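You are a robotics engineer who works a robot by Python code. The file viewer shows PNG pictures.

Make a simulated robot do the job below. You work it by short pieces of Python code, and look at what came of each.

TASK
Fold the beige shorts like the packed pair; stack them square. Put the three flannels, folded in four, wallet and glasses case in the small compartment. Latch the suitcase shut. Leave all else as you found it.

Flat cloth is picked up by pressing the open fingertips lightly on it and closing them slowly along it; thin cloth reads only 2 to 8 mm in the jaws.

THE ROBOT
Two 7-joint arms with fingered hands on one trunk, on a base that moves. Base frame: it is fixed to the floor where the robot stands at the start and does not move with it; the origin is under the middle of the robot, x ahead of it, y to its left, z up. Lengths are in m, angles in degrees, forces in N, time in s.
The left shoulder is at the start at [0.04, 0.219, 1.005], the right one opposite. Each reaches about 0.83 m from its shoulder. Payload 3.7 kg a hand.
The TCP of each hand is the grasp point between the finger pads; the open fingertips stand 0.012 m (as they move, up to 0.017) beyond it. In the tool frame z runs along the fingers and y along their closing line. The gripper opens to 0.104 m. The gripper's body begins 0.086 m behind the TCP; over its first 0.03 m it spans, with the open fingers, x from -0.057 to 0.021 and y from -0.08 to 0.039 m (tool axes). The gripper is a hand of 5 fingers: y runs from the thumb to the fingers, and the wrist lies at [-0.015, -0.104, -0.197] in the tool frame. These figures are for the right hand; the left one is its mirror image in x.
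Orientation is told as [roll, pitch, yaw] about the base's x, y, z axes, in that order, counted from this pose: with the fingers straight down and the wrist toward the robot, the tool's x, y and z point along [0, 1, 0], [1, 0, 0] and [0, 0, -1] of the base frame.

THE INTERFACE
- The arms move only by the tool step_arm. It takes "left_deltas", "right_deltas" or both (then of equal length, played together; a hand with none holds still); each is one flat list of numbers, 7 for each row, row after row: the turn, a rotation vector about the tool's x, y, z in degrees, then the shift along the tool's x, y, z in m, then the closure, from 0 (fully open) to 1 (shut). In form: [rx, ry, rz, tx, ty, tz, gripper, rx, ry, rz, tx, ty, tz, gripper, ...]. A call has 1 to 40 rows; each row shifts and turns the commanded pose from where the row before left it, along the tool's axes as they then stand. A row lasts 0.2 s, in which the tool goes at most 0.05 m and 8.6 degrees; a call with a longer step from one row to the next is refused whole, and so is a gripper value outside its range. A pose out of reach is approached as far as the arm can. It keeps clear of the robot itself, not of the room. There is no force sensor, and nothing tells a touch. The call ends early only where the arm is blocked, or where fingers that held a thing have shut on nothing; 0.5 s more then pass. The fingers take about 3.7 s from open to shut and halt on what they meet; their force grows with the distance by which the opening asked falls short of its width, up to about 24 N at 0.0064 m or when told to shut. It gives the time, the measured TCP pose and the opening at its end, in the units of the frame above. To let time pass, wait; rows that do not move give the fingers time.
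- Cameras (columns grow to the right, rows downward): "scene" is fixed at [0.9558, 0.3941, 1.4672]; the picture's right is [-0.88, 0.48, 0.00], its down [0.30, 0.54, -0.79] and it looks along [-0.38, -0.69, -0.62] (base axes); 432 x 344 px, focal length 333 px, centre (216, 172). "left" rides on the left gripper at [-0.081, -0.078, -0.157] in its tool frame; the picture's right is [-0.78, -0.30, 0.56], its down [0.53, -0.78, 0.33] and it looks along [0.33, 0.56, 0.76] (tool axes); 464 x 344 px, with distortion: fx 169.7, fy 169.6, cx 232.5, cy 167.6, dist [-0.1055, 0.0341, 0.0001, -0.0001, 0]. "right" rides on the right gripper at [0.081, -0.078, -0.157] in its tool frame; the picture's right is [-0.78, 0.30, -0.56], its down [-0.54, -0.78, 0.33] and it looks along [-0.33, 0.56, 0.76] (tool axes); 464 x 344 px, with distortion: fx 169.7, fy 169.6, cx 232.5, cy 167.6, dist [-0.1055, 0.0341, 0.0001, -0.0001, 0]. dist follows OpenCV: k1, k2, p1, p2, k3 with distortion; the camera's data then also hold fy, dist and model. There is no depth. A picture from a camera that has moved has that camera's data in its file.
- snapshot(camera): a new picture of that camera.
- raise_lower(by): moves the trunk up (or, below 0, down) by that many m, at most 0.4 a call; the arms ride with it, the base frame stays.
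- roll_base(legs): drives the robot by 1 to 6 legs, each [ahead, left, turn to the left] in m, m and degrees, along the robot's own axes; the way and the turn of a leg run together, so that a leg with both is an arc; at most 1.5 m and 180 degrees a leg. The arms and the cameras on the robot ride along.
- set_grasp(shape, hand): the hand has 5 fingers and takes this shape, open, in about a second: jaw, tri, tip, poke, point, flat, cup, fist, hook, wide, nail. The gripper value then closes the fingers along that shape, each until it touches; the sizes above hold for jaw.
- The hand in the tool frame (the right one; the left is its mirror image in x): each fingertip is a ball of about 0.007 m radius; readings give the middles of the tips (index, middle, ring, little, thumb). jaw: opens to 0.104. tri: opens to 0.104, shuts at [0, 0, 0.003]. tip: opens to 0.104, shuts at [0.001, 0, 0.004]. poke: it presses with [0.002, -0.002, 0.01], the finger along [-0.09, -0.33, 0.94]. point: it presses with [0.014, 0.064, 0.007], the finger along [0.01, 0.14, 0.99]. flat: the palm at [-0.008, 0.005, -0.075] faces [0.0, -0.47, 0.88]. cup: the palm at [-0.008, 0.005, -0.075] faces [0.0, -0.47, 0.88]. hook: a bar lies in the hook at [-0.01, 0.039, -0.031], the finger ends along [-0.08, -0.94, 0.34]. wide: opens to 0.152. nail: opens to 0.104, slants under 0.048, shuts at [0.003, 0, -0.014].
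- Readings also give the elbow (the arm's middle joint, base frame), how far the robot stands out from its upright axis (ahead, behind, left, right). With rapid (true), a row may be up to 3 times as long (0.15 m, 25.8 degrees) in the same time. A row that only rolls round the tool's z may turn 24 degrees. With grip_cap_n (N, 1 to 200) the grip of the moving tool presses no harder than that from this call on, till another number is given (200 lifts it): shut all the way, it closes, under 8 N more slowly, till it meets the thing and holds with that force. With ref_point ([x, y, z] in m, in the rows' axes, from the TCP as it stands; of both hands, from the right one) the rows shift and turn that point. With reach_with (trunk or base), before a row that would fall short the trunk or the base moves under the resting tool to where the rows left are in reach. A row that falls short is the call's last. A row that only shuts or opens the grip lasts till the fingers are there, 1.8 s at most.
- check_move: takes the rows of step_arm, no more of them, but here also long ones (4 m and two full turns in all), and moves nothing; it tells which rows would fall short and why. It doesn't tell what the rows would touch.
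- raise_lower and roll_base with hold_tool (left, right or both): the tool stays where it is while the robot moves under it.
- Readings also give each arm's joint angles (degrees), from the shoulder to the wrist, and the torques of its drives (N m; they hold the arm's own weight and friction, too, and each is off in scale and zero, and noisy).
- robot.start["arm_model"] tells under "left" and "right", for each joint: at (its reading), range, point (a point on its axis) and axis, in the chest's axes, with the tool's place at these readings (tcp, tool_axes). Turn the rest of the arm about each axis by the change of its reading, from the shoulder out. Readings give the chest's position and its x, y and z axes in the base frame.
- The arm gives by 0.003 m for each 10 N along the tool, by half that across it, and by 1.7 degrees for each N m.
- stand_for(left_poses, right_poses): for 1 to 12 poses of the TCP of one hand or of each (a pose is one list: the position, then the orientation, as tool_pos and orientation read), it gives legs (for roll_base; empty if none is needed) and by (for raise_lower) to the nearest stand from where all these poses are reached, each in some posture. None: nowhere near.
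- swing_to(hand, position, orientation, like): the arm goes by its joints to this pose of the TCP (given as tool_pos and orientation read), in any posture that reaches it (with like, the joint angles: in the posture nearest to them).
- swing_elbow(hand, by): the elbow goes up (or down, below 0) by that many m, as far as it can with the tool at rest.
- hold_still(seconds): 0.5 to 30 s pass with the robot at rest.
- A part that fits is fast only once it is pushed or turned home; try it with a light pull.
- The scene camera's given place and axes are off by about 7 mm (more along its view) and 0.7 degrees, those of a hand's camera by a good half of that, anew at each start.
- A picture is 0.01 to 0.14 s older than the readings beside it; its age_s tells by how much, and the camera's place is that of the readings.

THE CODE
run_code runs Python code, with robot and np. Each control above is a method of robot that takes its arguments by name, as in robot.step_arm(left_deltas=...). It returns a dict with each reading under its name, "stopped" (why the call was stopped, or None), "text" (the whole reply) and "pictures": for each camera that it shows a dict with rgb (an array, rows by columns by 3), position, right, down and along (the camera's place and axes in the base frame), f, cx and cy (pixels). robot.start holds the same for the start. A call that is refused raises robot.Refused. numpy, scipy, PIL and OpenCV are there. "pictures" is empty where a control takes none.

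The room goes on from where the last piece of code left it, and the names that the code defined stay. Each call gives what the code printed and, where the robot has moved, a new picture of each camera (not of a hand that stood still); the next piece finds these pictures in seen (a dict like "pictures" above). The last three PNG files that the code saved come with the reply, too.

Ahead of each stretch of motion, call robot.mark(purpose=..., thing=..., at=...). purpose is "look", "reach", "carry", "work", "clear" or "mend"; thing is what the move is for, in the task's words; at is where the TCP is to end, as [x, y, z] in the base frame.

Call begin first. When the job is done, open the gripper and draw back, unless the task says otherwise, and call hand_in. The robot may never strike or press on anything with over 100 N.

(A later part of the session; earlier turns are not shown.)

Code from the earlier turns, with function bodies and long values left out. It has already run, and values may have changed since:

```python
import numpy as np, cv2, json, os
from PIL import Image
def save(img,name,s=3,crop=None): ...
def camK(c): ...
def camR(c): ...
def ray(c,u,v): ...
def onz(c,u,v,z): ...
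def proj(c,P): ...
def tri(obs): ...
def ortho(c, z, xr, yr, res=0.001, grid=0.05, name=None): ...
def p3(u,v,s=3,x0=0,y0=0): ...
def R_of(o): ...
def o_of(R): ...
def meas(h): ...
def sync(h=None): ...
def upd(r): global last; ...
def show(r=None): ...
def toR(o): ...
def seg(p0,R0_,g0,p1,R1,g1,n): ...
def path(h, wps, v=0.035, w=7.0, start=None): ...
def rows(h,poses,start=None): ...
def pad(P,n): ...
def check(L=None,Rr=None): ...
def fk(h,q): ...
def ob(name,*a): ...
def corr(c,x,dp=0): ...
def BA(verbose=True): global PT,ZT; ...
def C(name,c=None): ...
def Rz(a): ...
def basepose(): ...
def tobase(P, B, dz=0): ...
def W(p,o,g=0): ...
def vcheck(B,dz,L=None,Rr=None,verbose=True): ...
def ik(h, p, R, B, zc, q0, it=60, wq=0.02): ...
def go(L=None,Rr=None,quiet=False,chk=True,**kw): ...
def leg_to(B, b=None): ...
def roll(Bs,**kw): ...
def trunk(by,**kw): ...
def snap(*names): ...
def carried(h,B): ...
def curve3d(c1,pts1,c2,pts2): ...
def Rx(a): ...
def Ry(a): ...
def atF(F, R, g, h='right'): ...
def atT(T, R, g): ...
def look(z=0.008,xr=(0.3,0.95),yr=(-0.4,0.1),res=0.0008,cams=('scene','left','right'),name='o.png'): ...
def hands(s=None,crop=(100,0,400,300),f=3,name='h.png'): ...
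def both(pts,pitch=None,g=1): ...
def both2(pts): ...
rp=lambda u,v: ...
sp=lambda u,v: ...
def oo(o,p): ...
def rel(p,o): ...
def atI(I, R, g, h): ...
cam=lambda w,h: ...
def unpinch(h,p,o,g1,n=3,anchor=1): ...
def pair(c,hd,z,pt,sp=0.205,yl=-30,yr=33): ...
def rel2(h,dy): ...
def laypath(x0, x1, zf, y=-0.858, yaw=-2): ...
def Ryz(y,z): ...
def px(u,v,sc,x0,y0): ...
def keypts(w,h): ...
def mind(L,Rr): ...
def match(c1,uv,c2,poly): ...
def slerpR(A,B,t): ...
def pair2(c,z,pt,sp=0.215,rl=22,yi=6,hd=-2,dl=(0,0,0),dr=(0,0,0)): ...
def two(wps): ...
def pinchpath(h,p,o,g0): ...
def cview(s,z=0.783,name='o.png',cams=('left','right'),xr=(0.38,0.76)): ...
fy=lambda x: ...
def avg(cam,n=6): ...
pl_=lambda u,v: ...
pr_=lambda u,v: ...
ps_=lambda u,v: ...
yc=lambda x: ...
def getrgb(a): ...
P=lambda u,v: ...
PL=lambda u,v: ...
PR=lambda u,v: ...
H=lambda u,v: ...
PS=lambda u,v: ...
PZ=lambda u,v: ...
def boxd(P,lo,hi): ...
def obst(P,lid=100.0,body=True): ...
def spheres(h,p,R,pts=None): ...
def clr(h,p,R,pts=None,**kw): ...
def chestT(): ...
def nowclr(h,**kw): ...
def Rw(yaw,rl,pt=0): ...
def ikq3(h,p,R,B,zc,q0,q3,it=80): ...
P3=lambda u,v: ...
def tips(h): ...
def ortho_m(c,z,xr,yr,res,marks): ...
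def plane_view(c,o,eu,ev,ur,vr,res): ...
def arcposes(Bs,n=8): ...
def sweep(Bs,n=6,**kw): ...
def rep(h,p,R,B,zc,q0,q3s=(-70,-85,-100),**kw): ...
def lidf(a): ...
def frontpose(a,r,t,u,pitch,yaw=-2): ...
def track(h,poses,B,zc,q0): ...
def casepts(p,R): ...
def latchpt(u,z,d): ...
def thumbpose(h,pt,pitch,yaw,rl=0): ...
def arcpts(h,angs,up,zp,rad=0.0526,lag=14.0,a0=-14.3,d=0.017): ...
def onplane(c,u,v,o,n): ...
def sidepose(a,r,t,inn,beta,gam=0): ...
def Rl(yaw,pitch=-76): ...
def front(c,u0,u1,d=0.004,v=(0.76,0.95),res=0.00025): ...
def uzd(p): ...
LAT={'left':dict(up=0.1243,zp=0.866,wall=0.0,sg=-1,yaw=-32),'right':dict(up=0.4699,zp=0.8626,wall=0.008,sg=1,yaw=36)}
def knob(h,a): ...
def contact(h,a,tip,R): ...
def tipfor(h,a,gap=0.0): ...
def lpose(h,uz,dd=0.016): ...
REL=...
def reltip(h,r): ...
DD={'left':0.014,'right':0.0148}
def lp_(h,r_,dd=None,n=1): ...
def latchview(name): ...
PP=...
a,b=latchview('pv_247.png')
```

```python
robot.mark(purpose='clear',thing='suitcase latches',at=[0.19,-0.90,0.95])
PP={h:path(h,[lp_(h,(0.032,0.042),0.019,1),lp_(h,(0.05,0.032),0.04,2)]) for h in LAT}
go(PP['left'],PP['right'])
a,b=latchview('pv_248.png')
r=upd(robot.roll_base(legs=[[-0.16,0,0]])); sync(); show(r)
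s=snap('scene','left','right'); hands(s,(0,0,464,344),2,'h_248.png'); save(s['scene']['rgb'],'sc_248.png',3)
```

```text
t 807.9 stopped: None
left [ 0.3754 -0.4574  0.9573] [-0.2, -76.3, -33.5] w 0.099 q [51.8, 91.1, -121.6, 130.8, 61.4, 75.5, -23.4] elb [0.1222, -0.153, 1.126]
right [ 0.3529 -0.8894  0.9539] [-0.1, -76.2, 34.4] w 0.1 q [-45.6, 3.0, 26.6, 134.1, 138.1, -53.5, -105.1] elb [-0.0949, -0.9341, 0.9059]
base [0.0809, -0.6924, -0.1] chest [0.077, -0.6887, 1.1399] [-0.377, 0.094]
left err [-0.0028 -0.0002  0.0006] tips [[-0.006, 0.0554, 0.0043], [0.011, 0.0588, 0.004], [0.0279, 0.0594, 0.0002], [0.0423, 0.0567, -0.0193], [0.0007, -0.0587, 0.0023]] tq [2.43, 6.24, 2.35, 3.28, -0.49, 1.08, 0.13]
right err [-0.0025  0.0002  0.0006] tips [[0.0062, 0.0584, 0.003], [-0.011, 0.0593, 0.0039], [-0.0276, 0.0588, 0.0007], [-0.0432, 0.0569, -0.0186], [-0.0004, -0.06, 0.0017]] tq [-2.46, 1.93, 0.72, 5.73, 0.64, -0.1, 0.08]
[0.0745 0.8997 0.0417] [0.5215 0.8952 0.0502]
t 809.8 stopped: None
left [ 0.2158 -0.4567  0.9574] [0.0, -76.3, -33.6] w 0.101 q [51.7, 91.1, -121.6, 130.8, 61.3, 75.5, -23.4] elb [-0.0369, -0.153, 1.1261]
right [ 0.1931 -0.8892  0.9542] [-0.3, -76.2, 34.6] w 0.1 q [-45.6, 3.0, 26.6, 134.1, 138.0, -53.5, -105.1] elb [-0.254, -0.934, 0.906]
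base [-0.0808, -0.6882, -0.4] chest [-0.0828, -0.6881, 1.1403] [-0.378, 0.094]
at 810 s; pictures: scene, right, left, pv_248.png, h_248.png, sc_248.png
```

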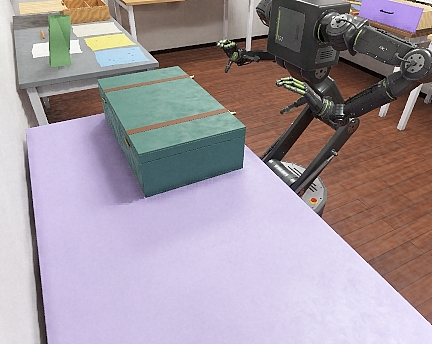

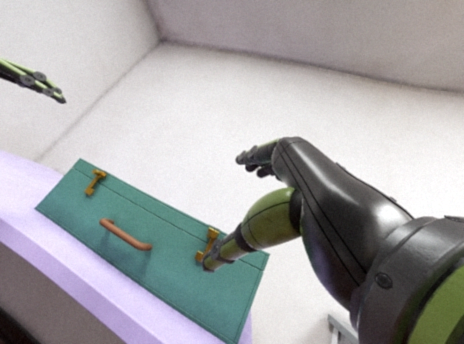

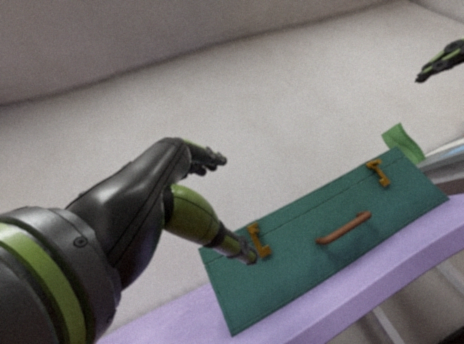

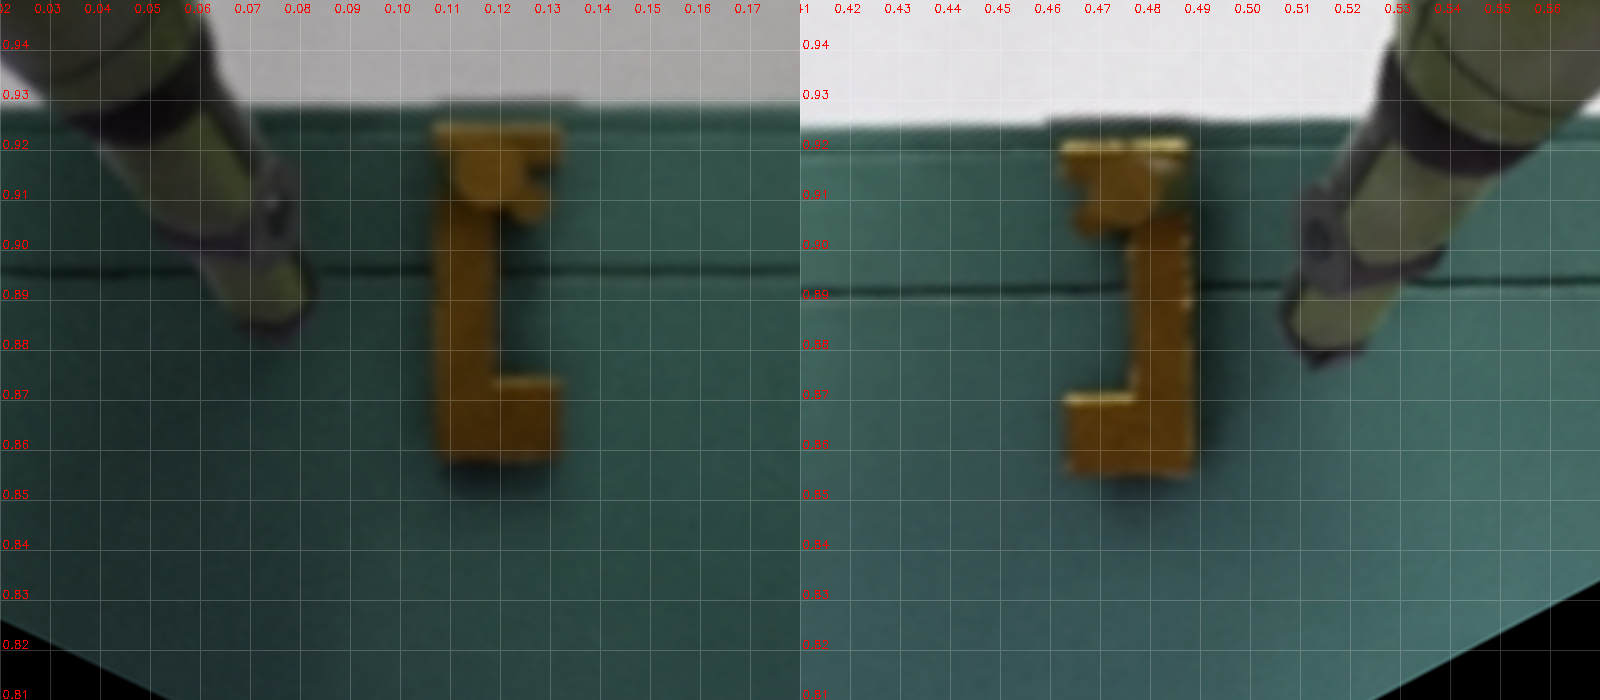

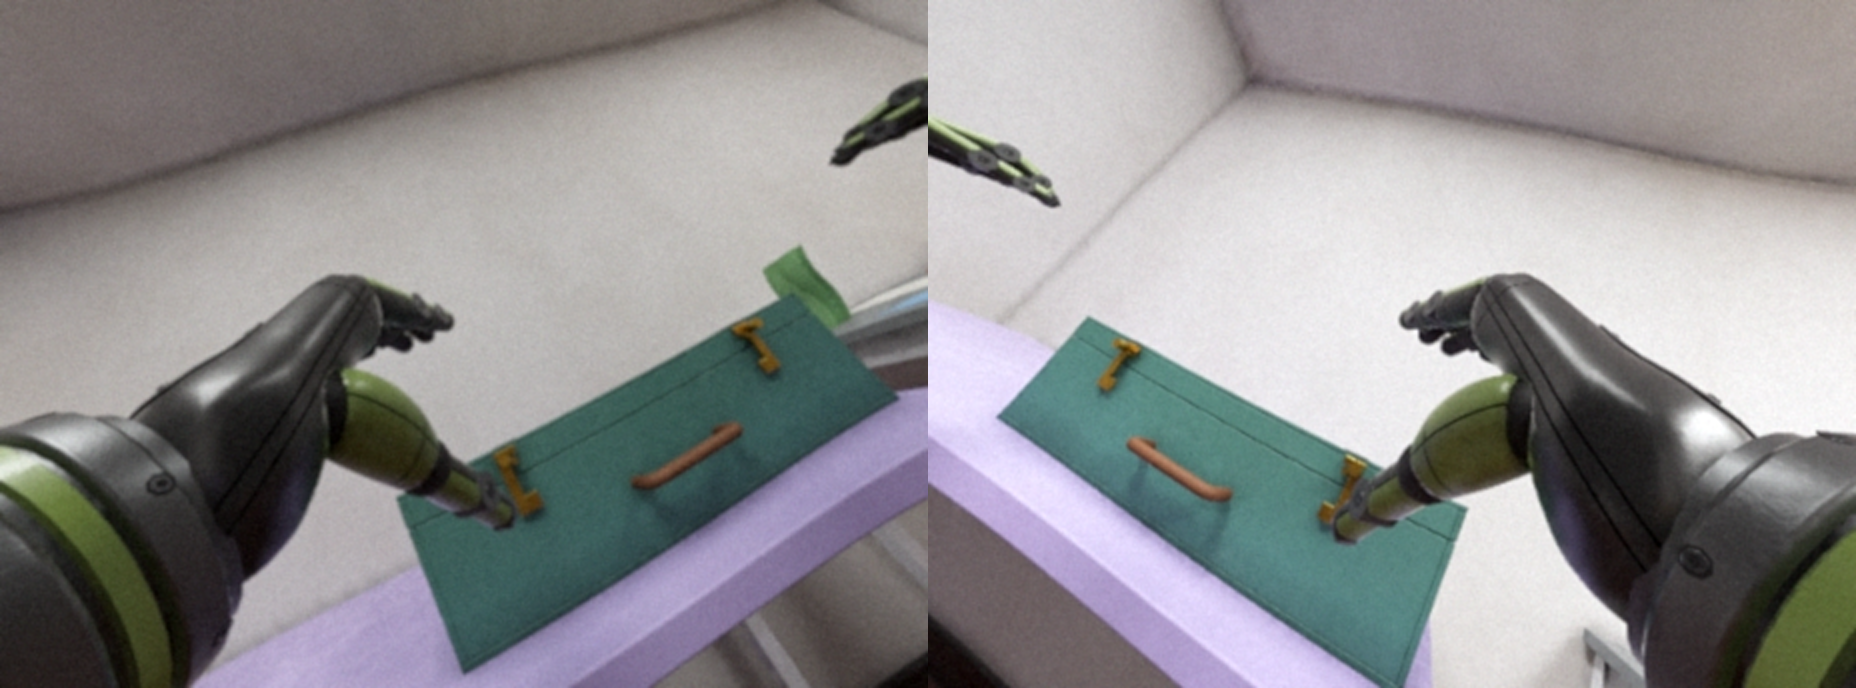

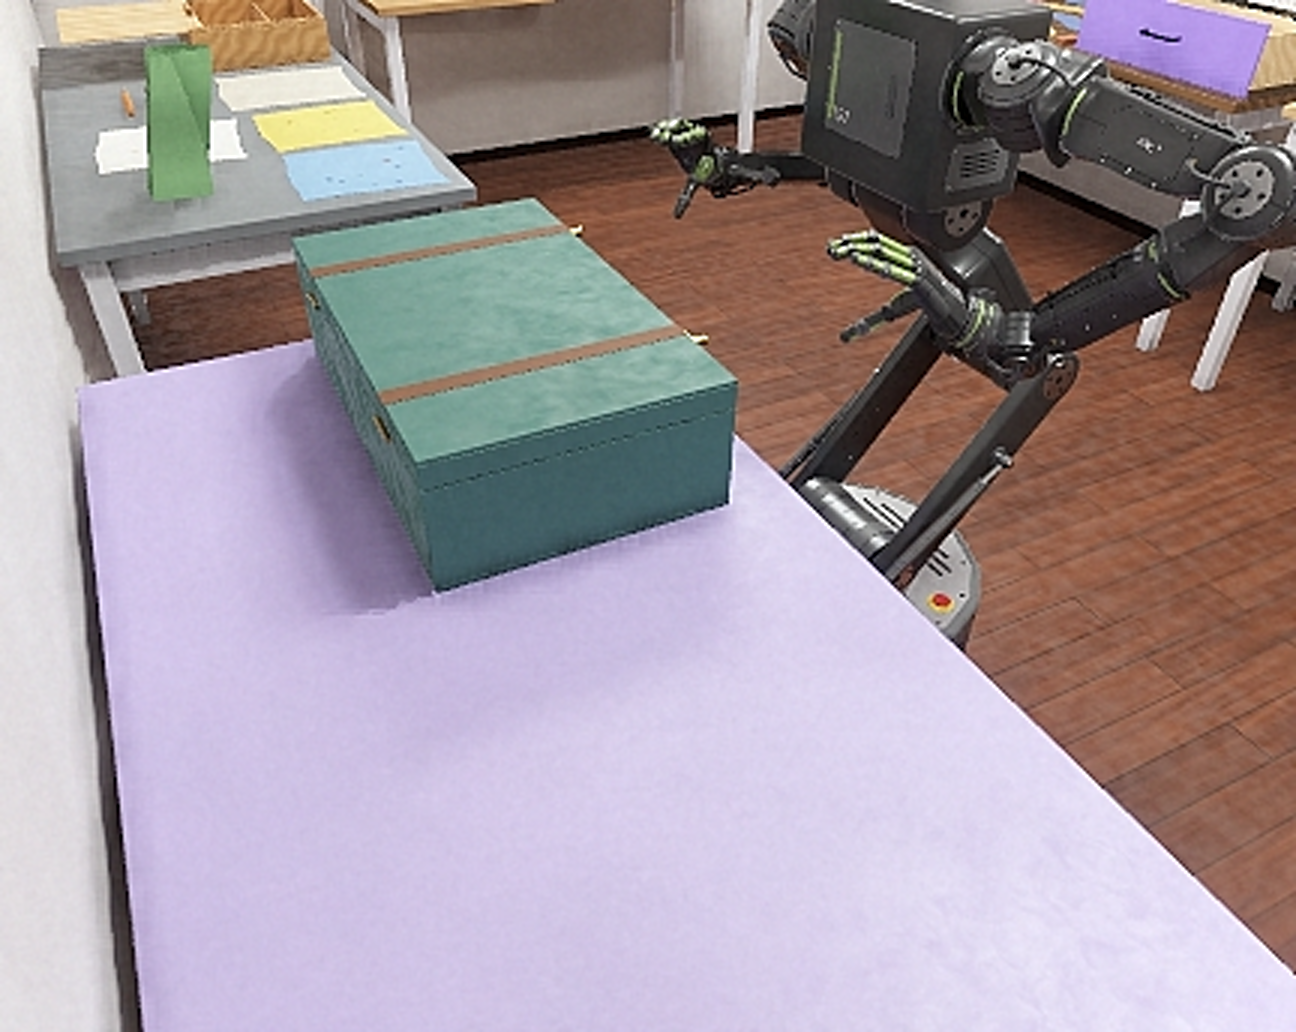

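```python
a=avg('left',8); b=avg('right',8); sN=avg('scene',4)
Image.fromarray(np.hstack([front(C('left',a),0.0,0.594,0.005,(0.76,0.95),0.0006),front(C('right',b),0.0,0.594,0.008,(0.76,0.95),0.0006)])).save('pv_249.png')
Image.fromarray(np.hstack([cv2.resize(i[0:220,0:270],None,fx=3.4,fy=3.4,interpolation=cv2.INTER_CUBIC) for i in (robot.start['pictures']['scene']['rgb'],sN['rgb'])])).save('sc_249.png')
```

```text
at 810 s; pictures: pv_249.png, sc_249.png
```

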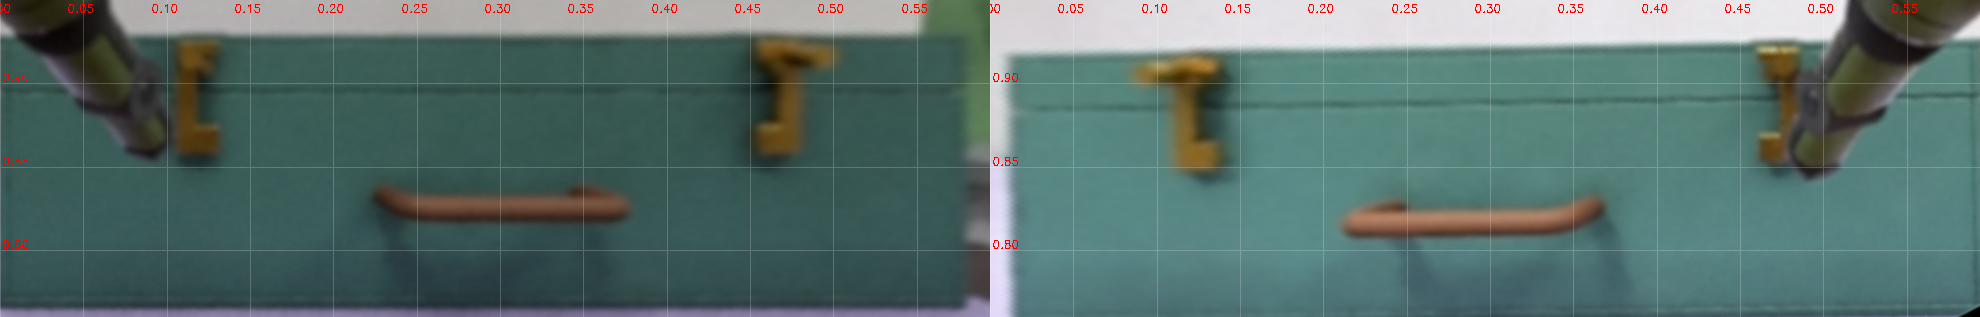

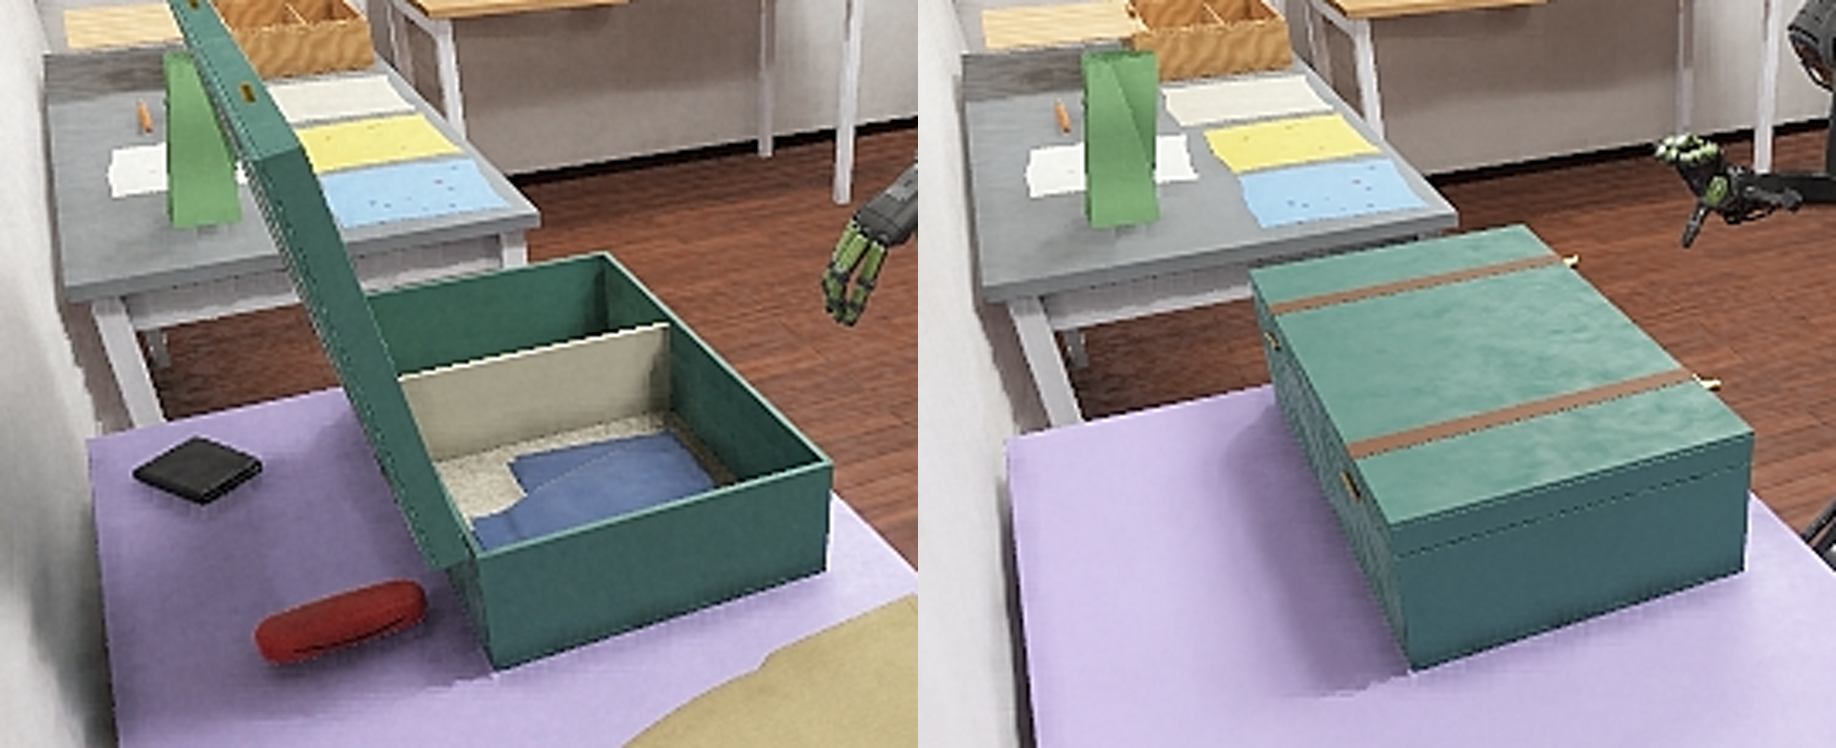

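Request:
hand_in()

```text
Handed in.
```

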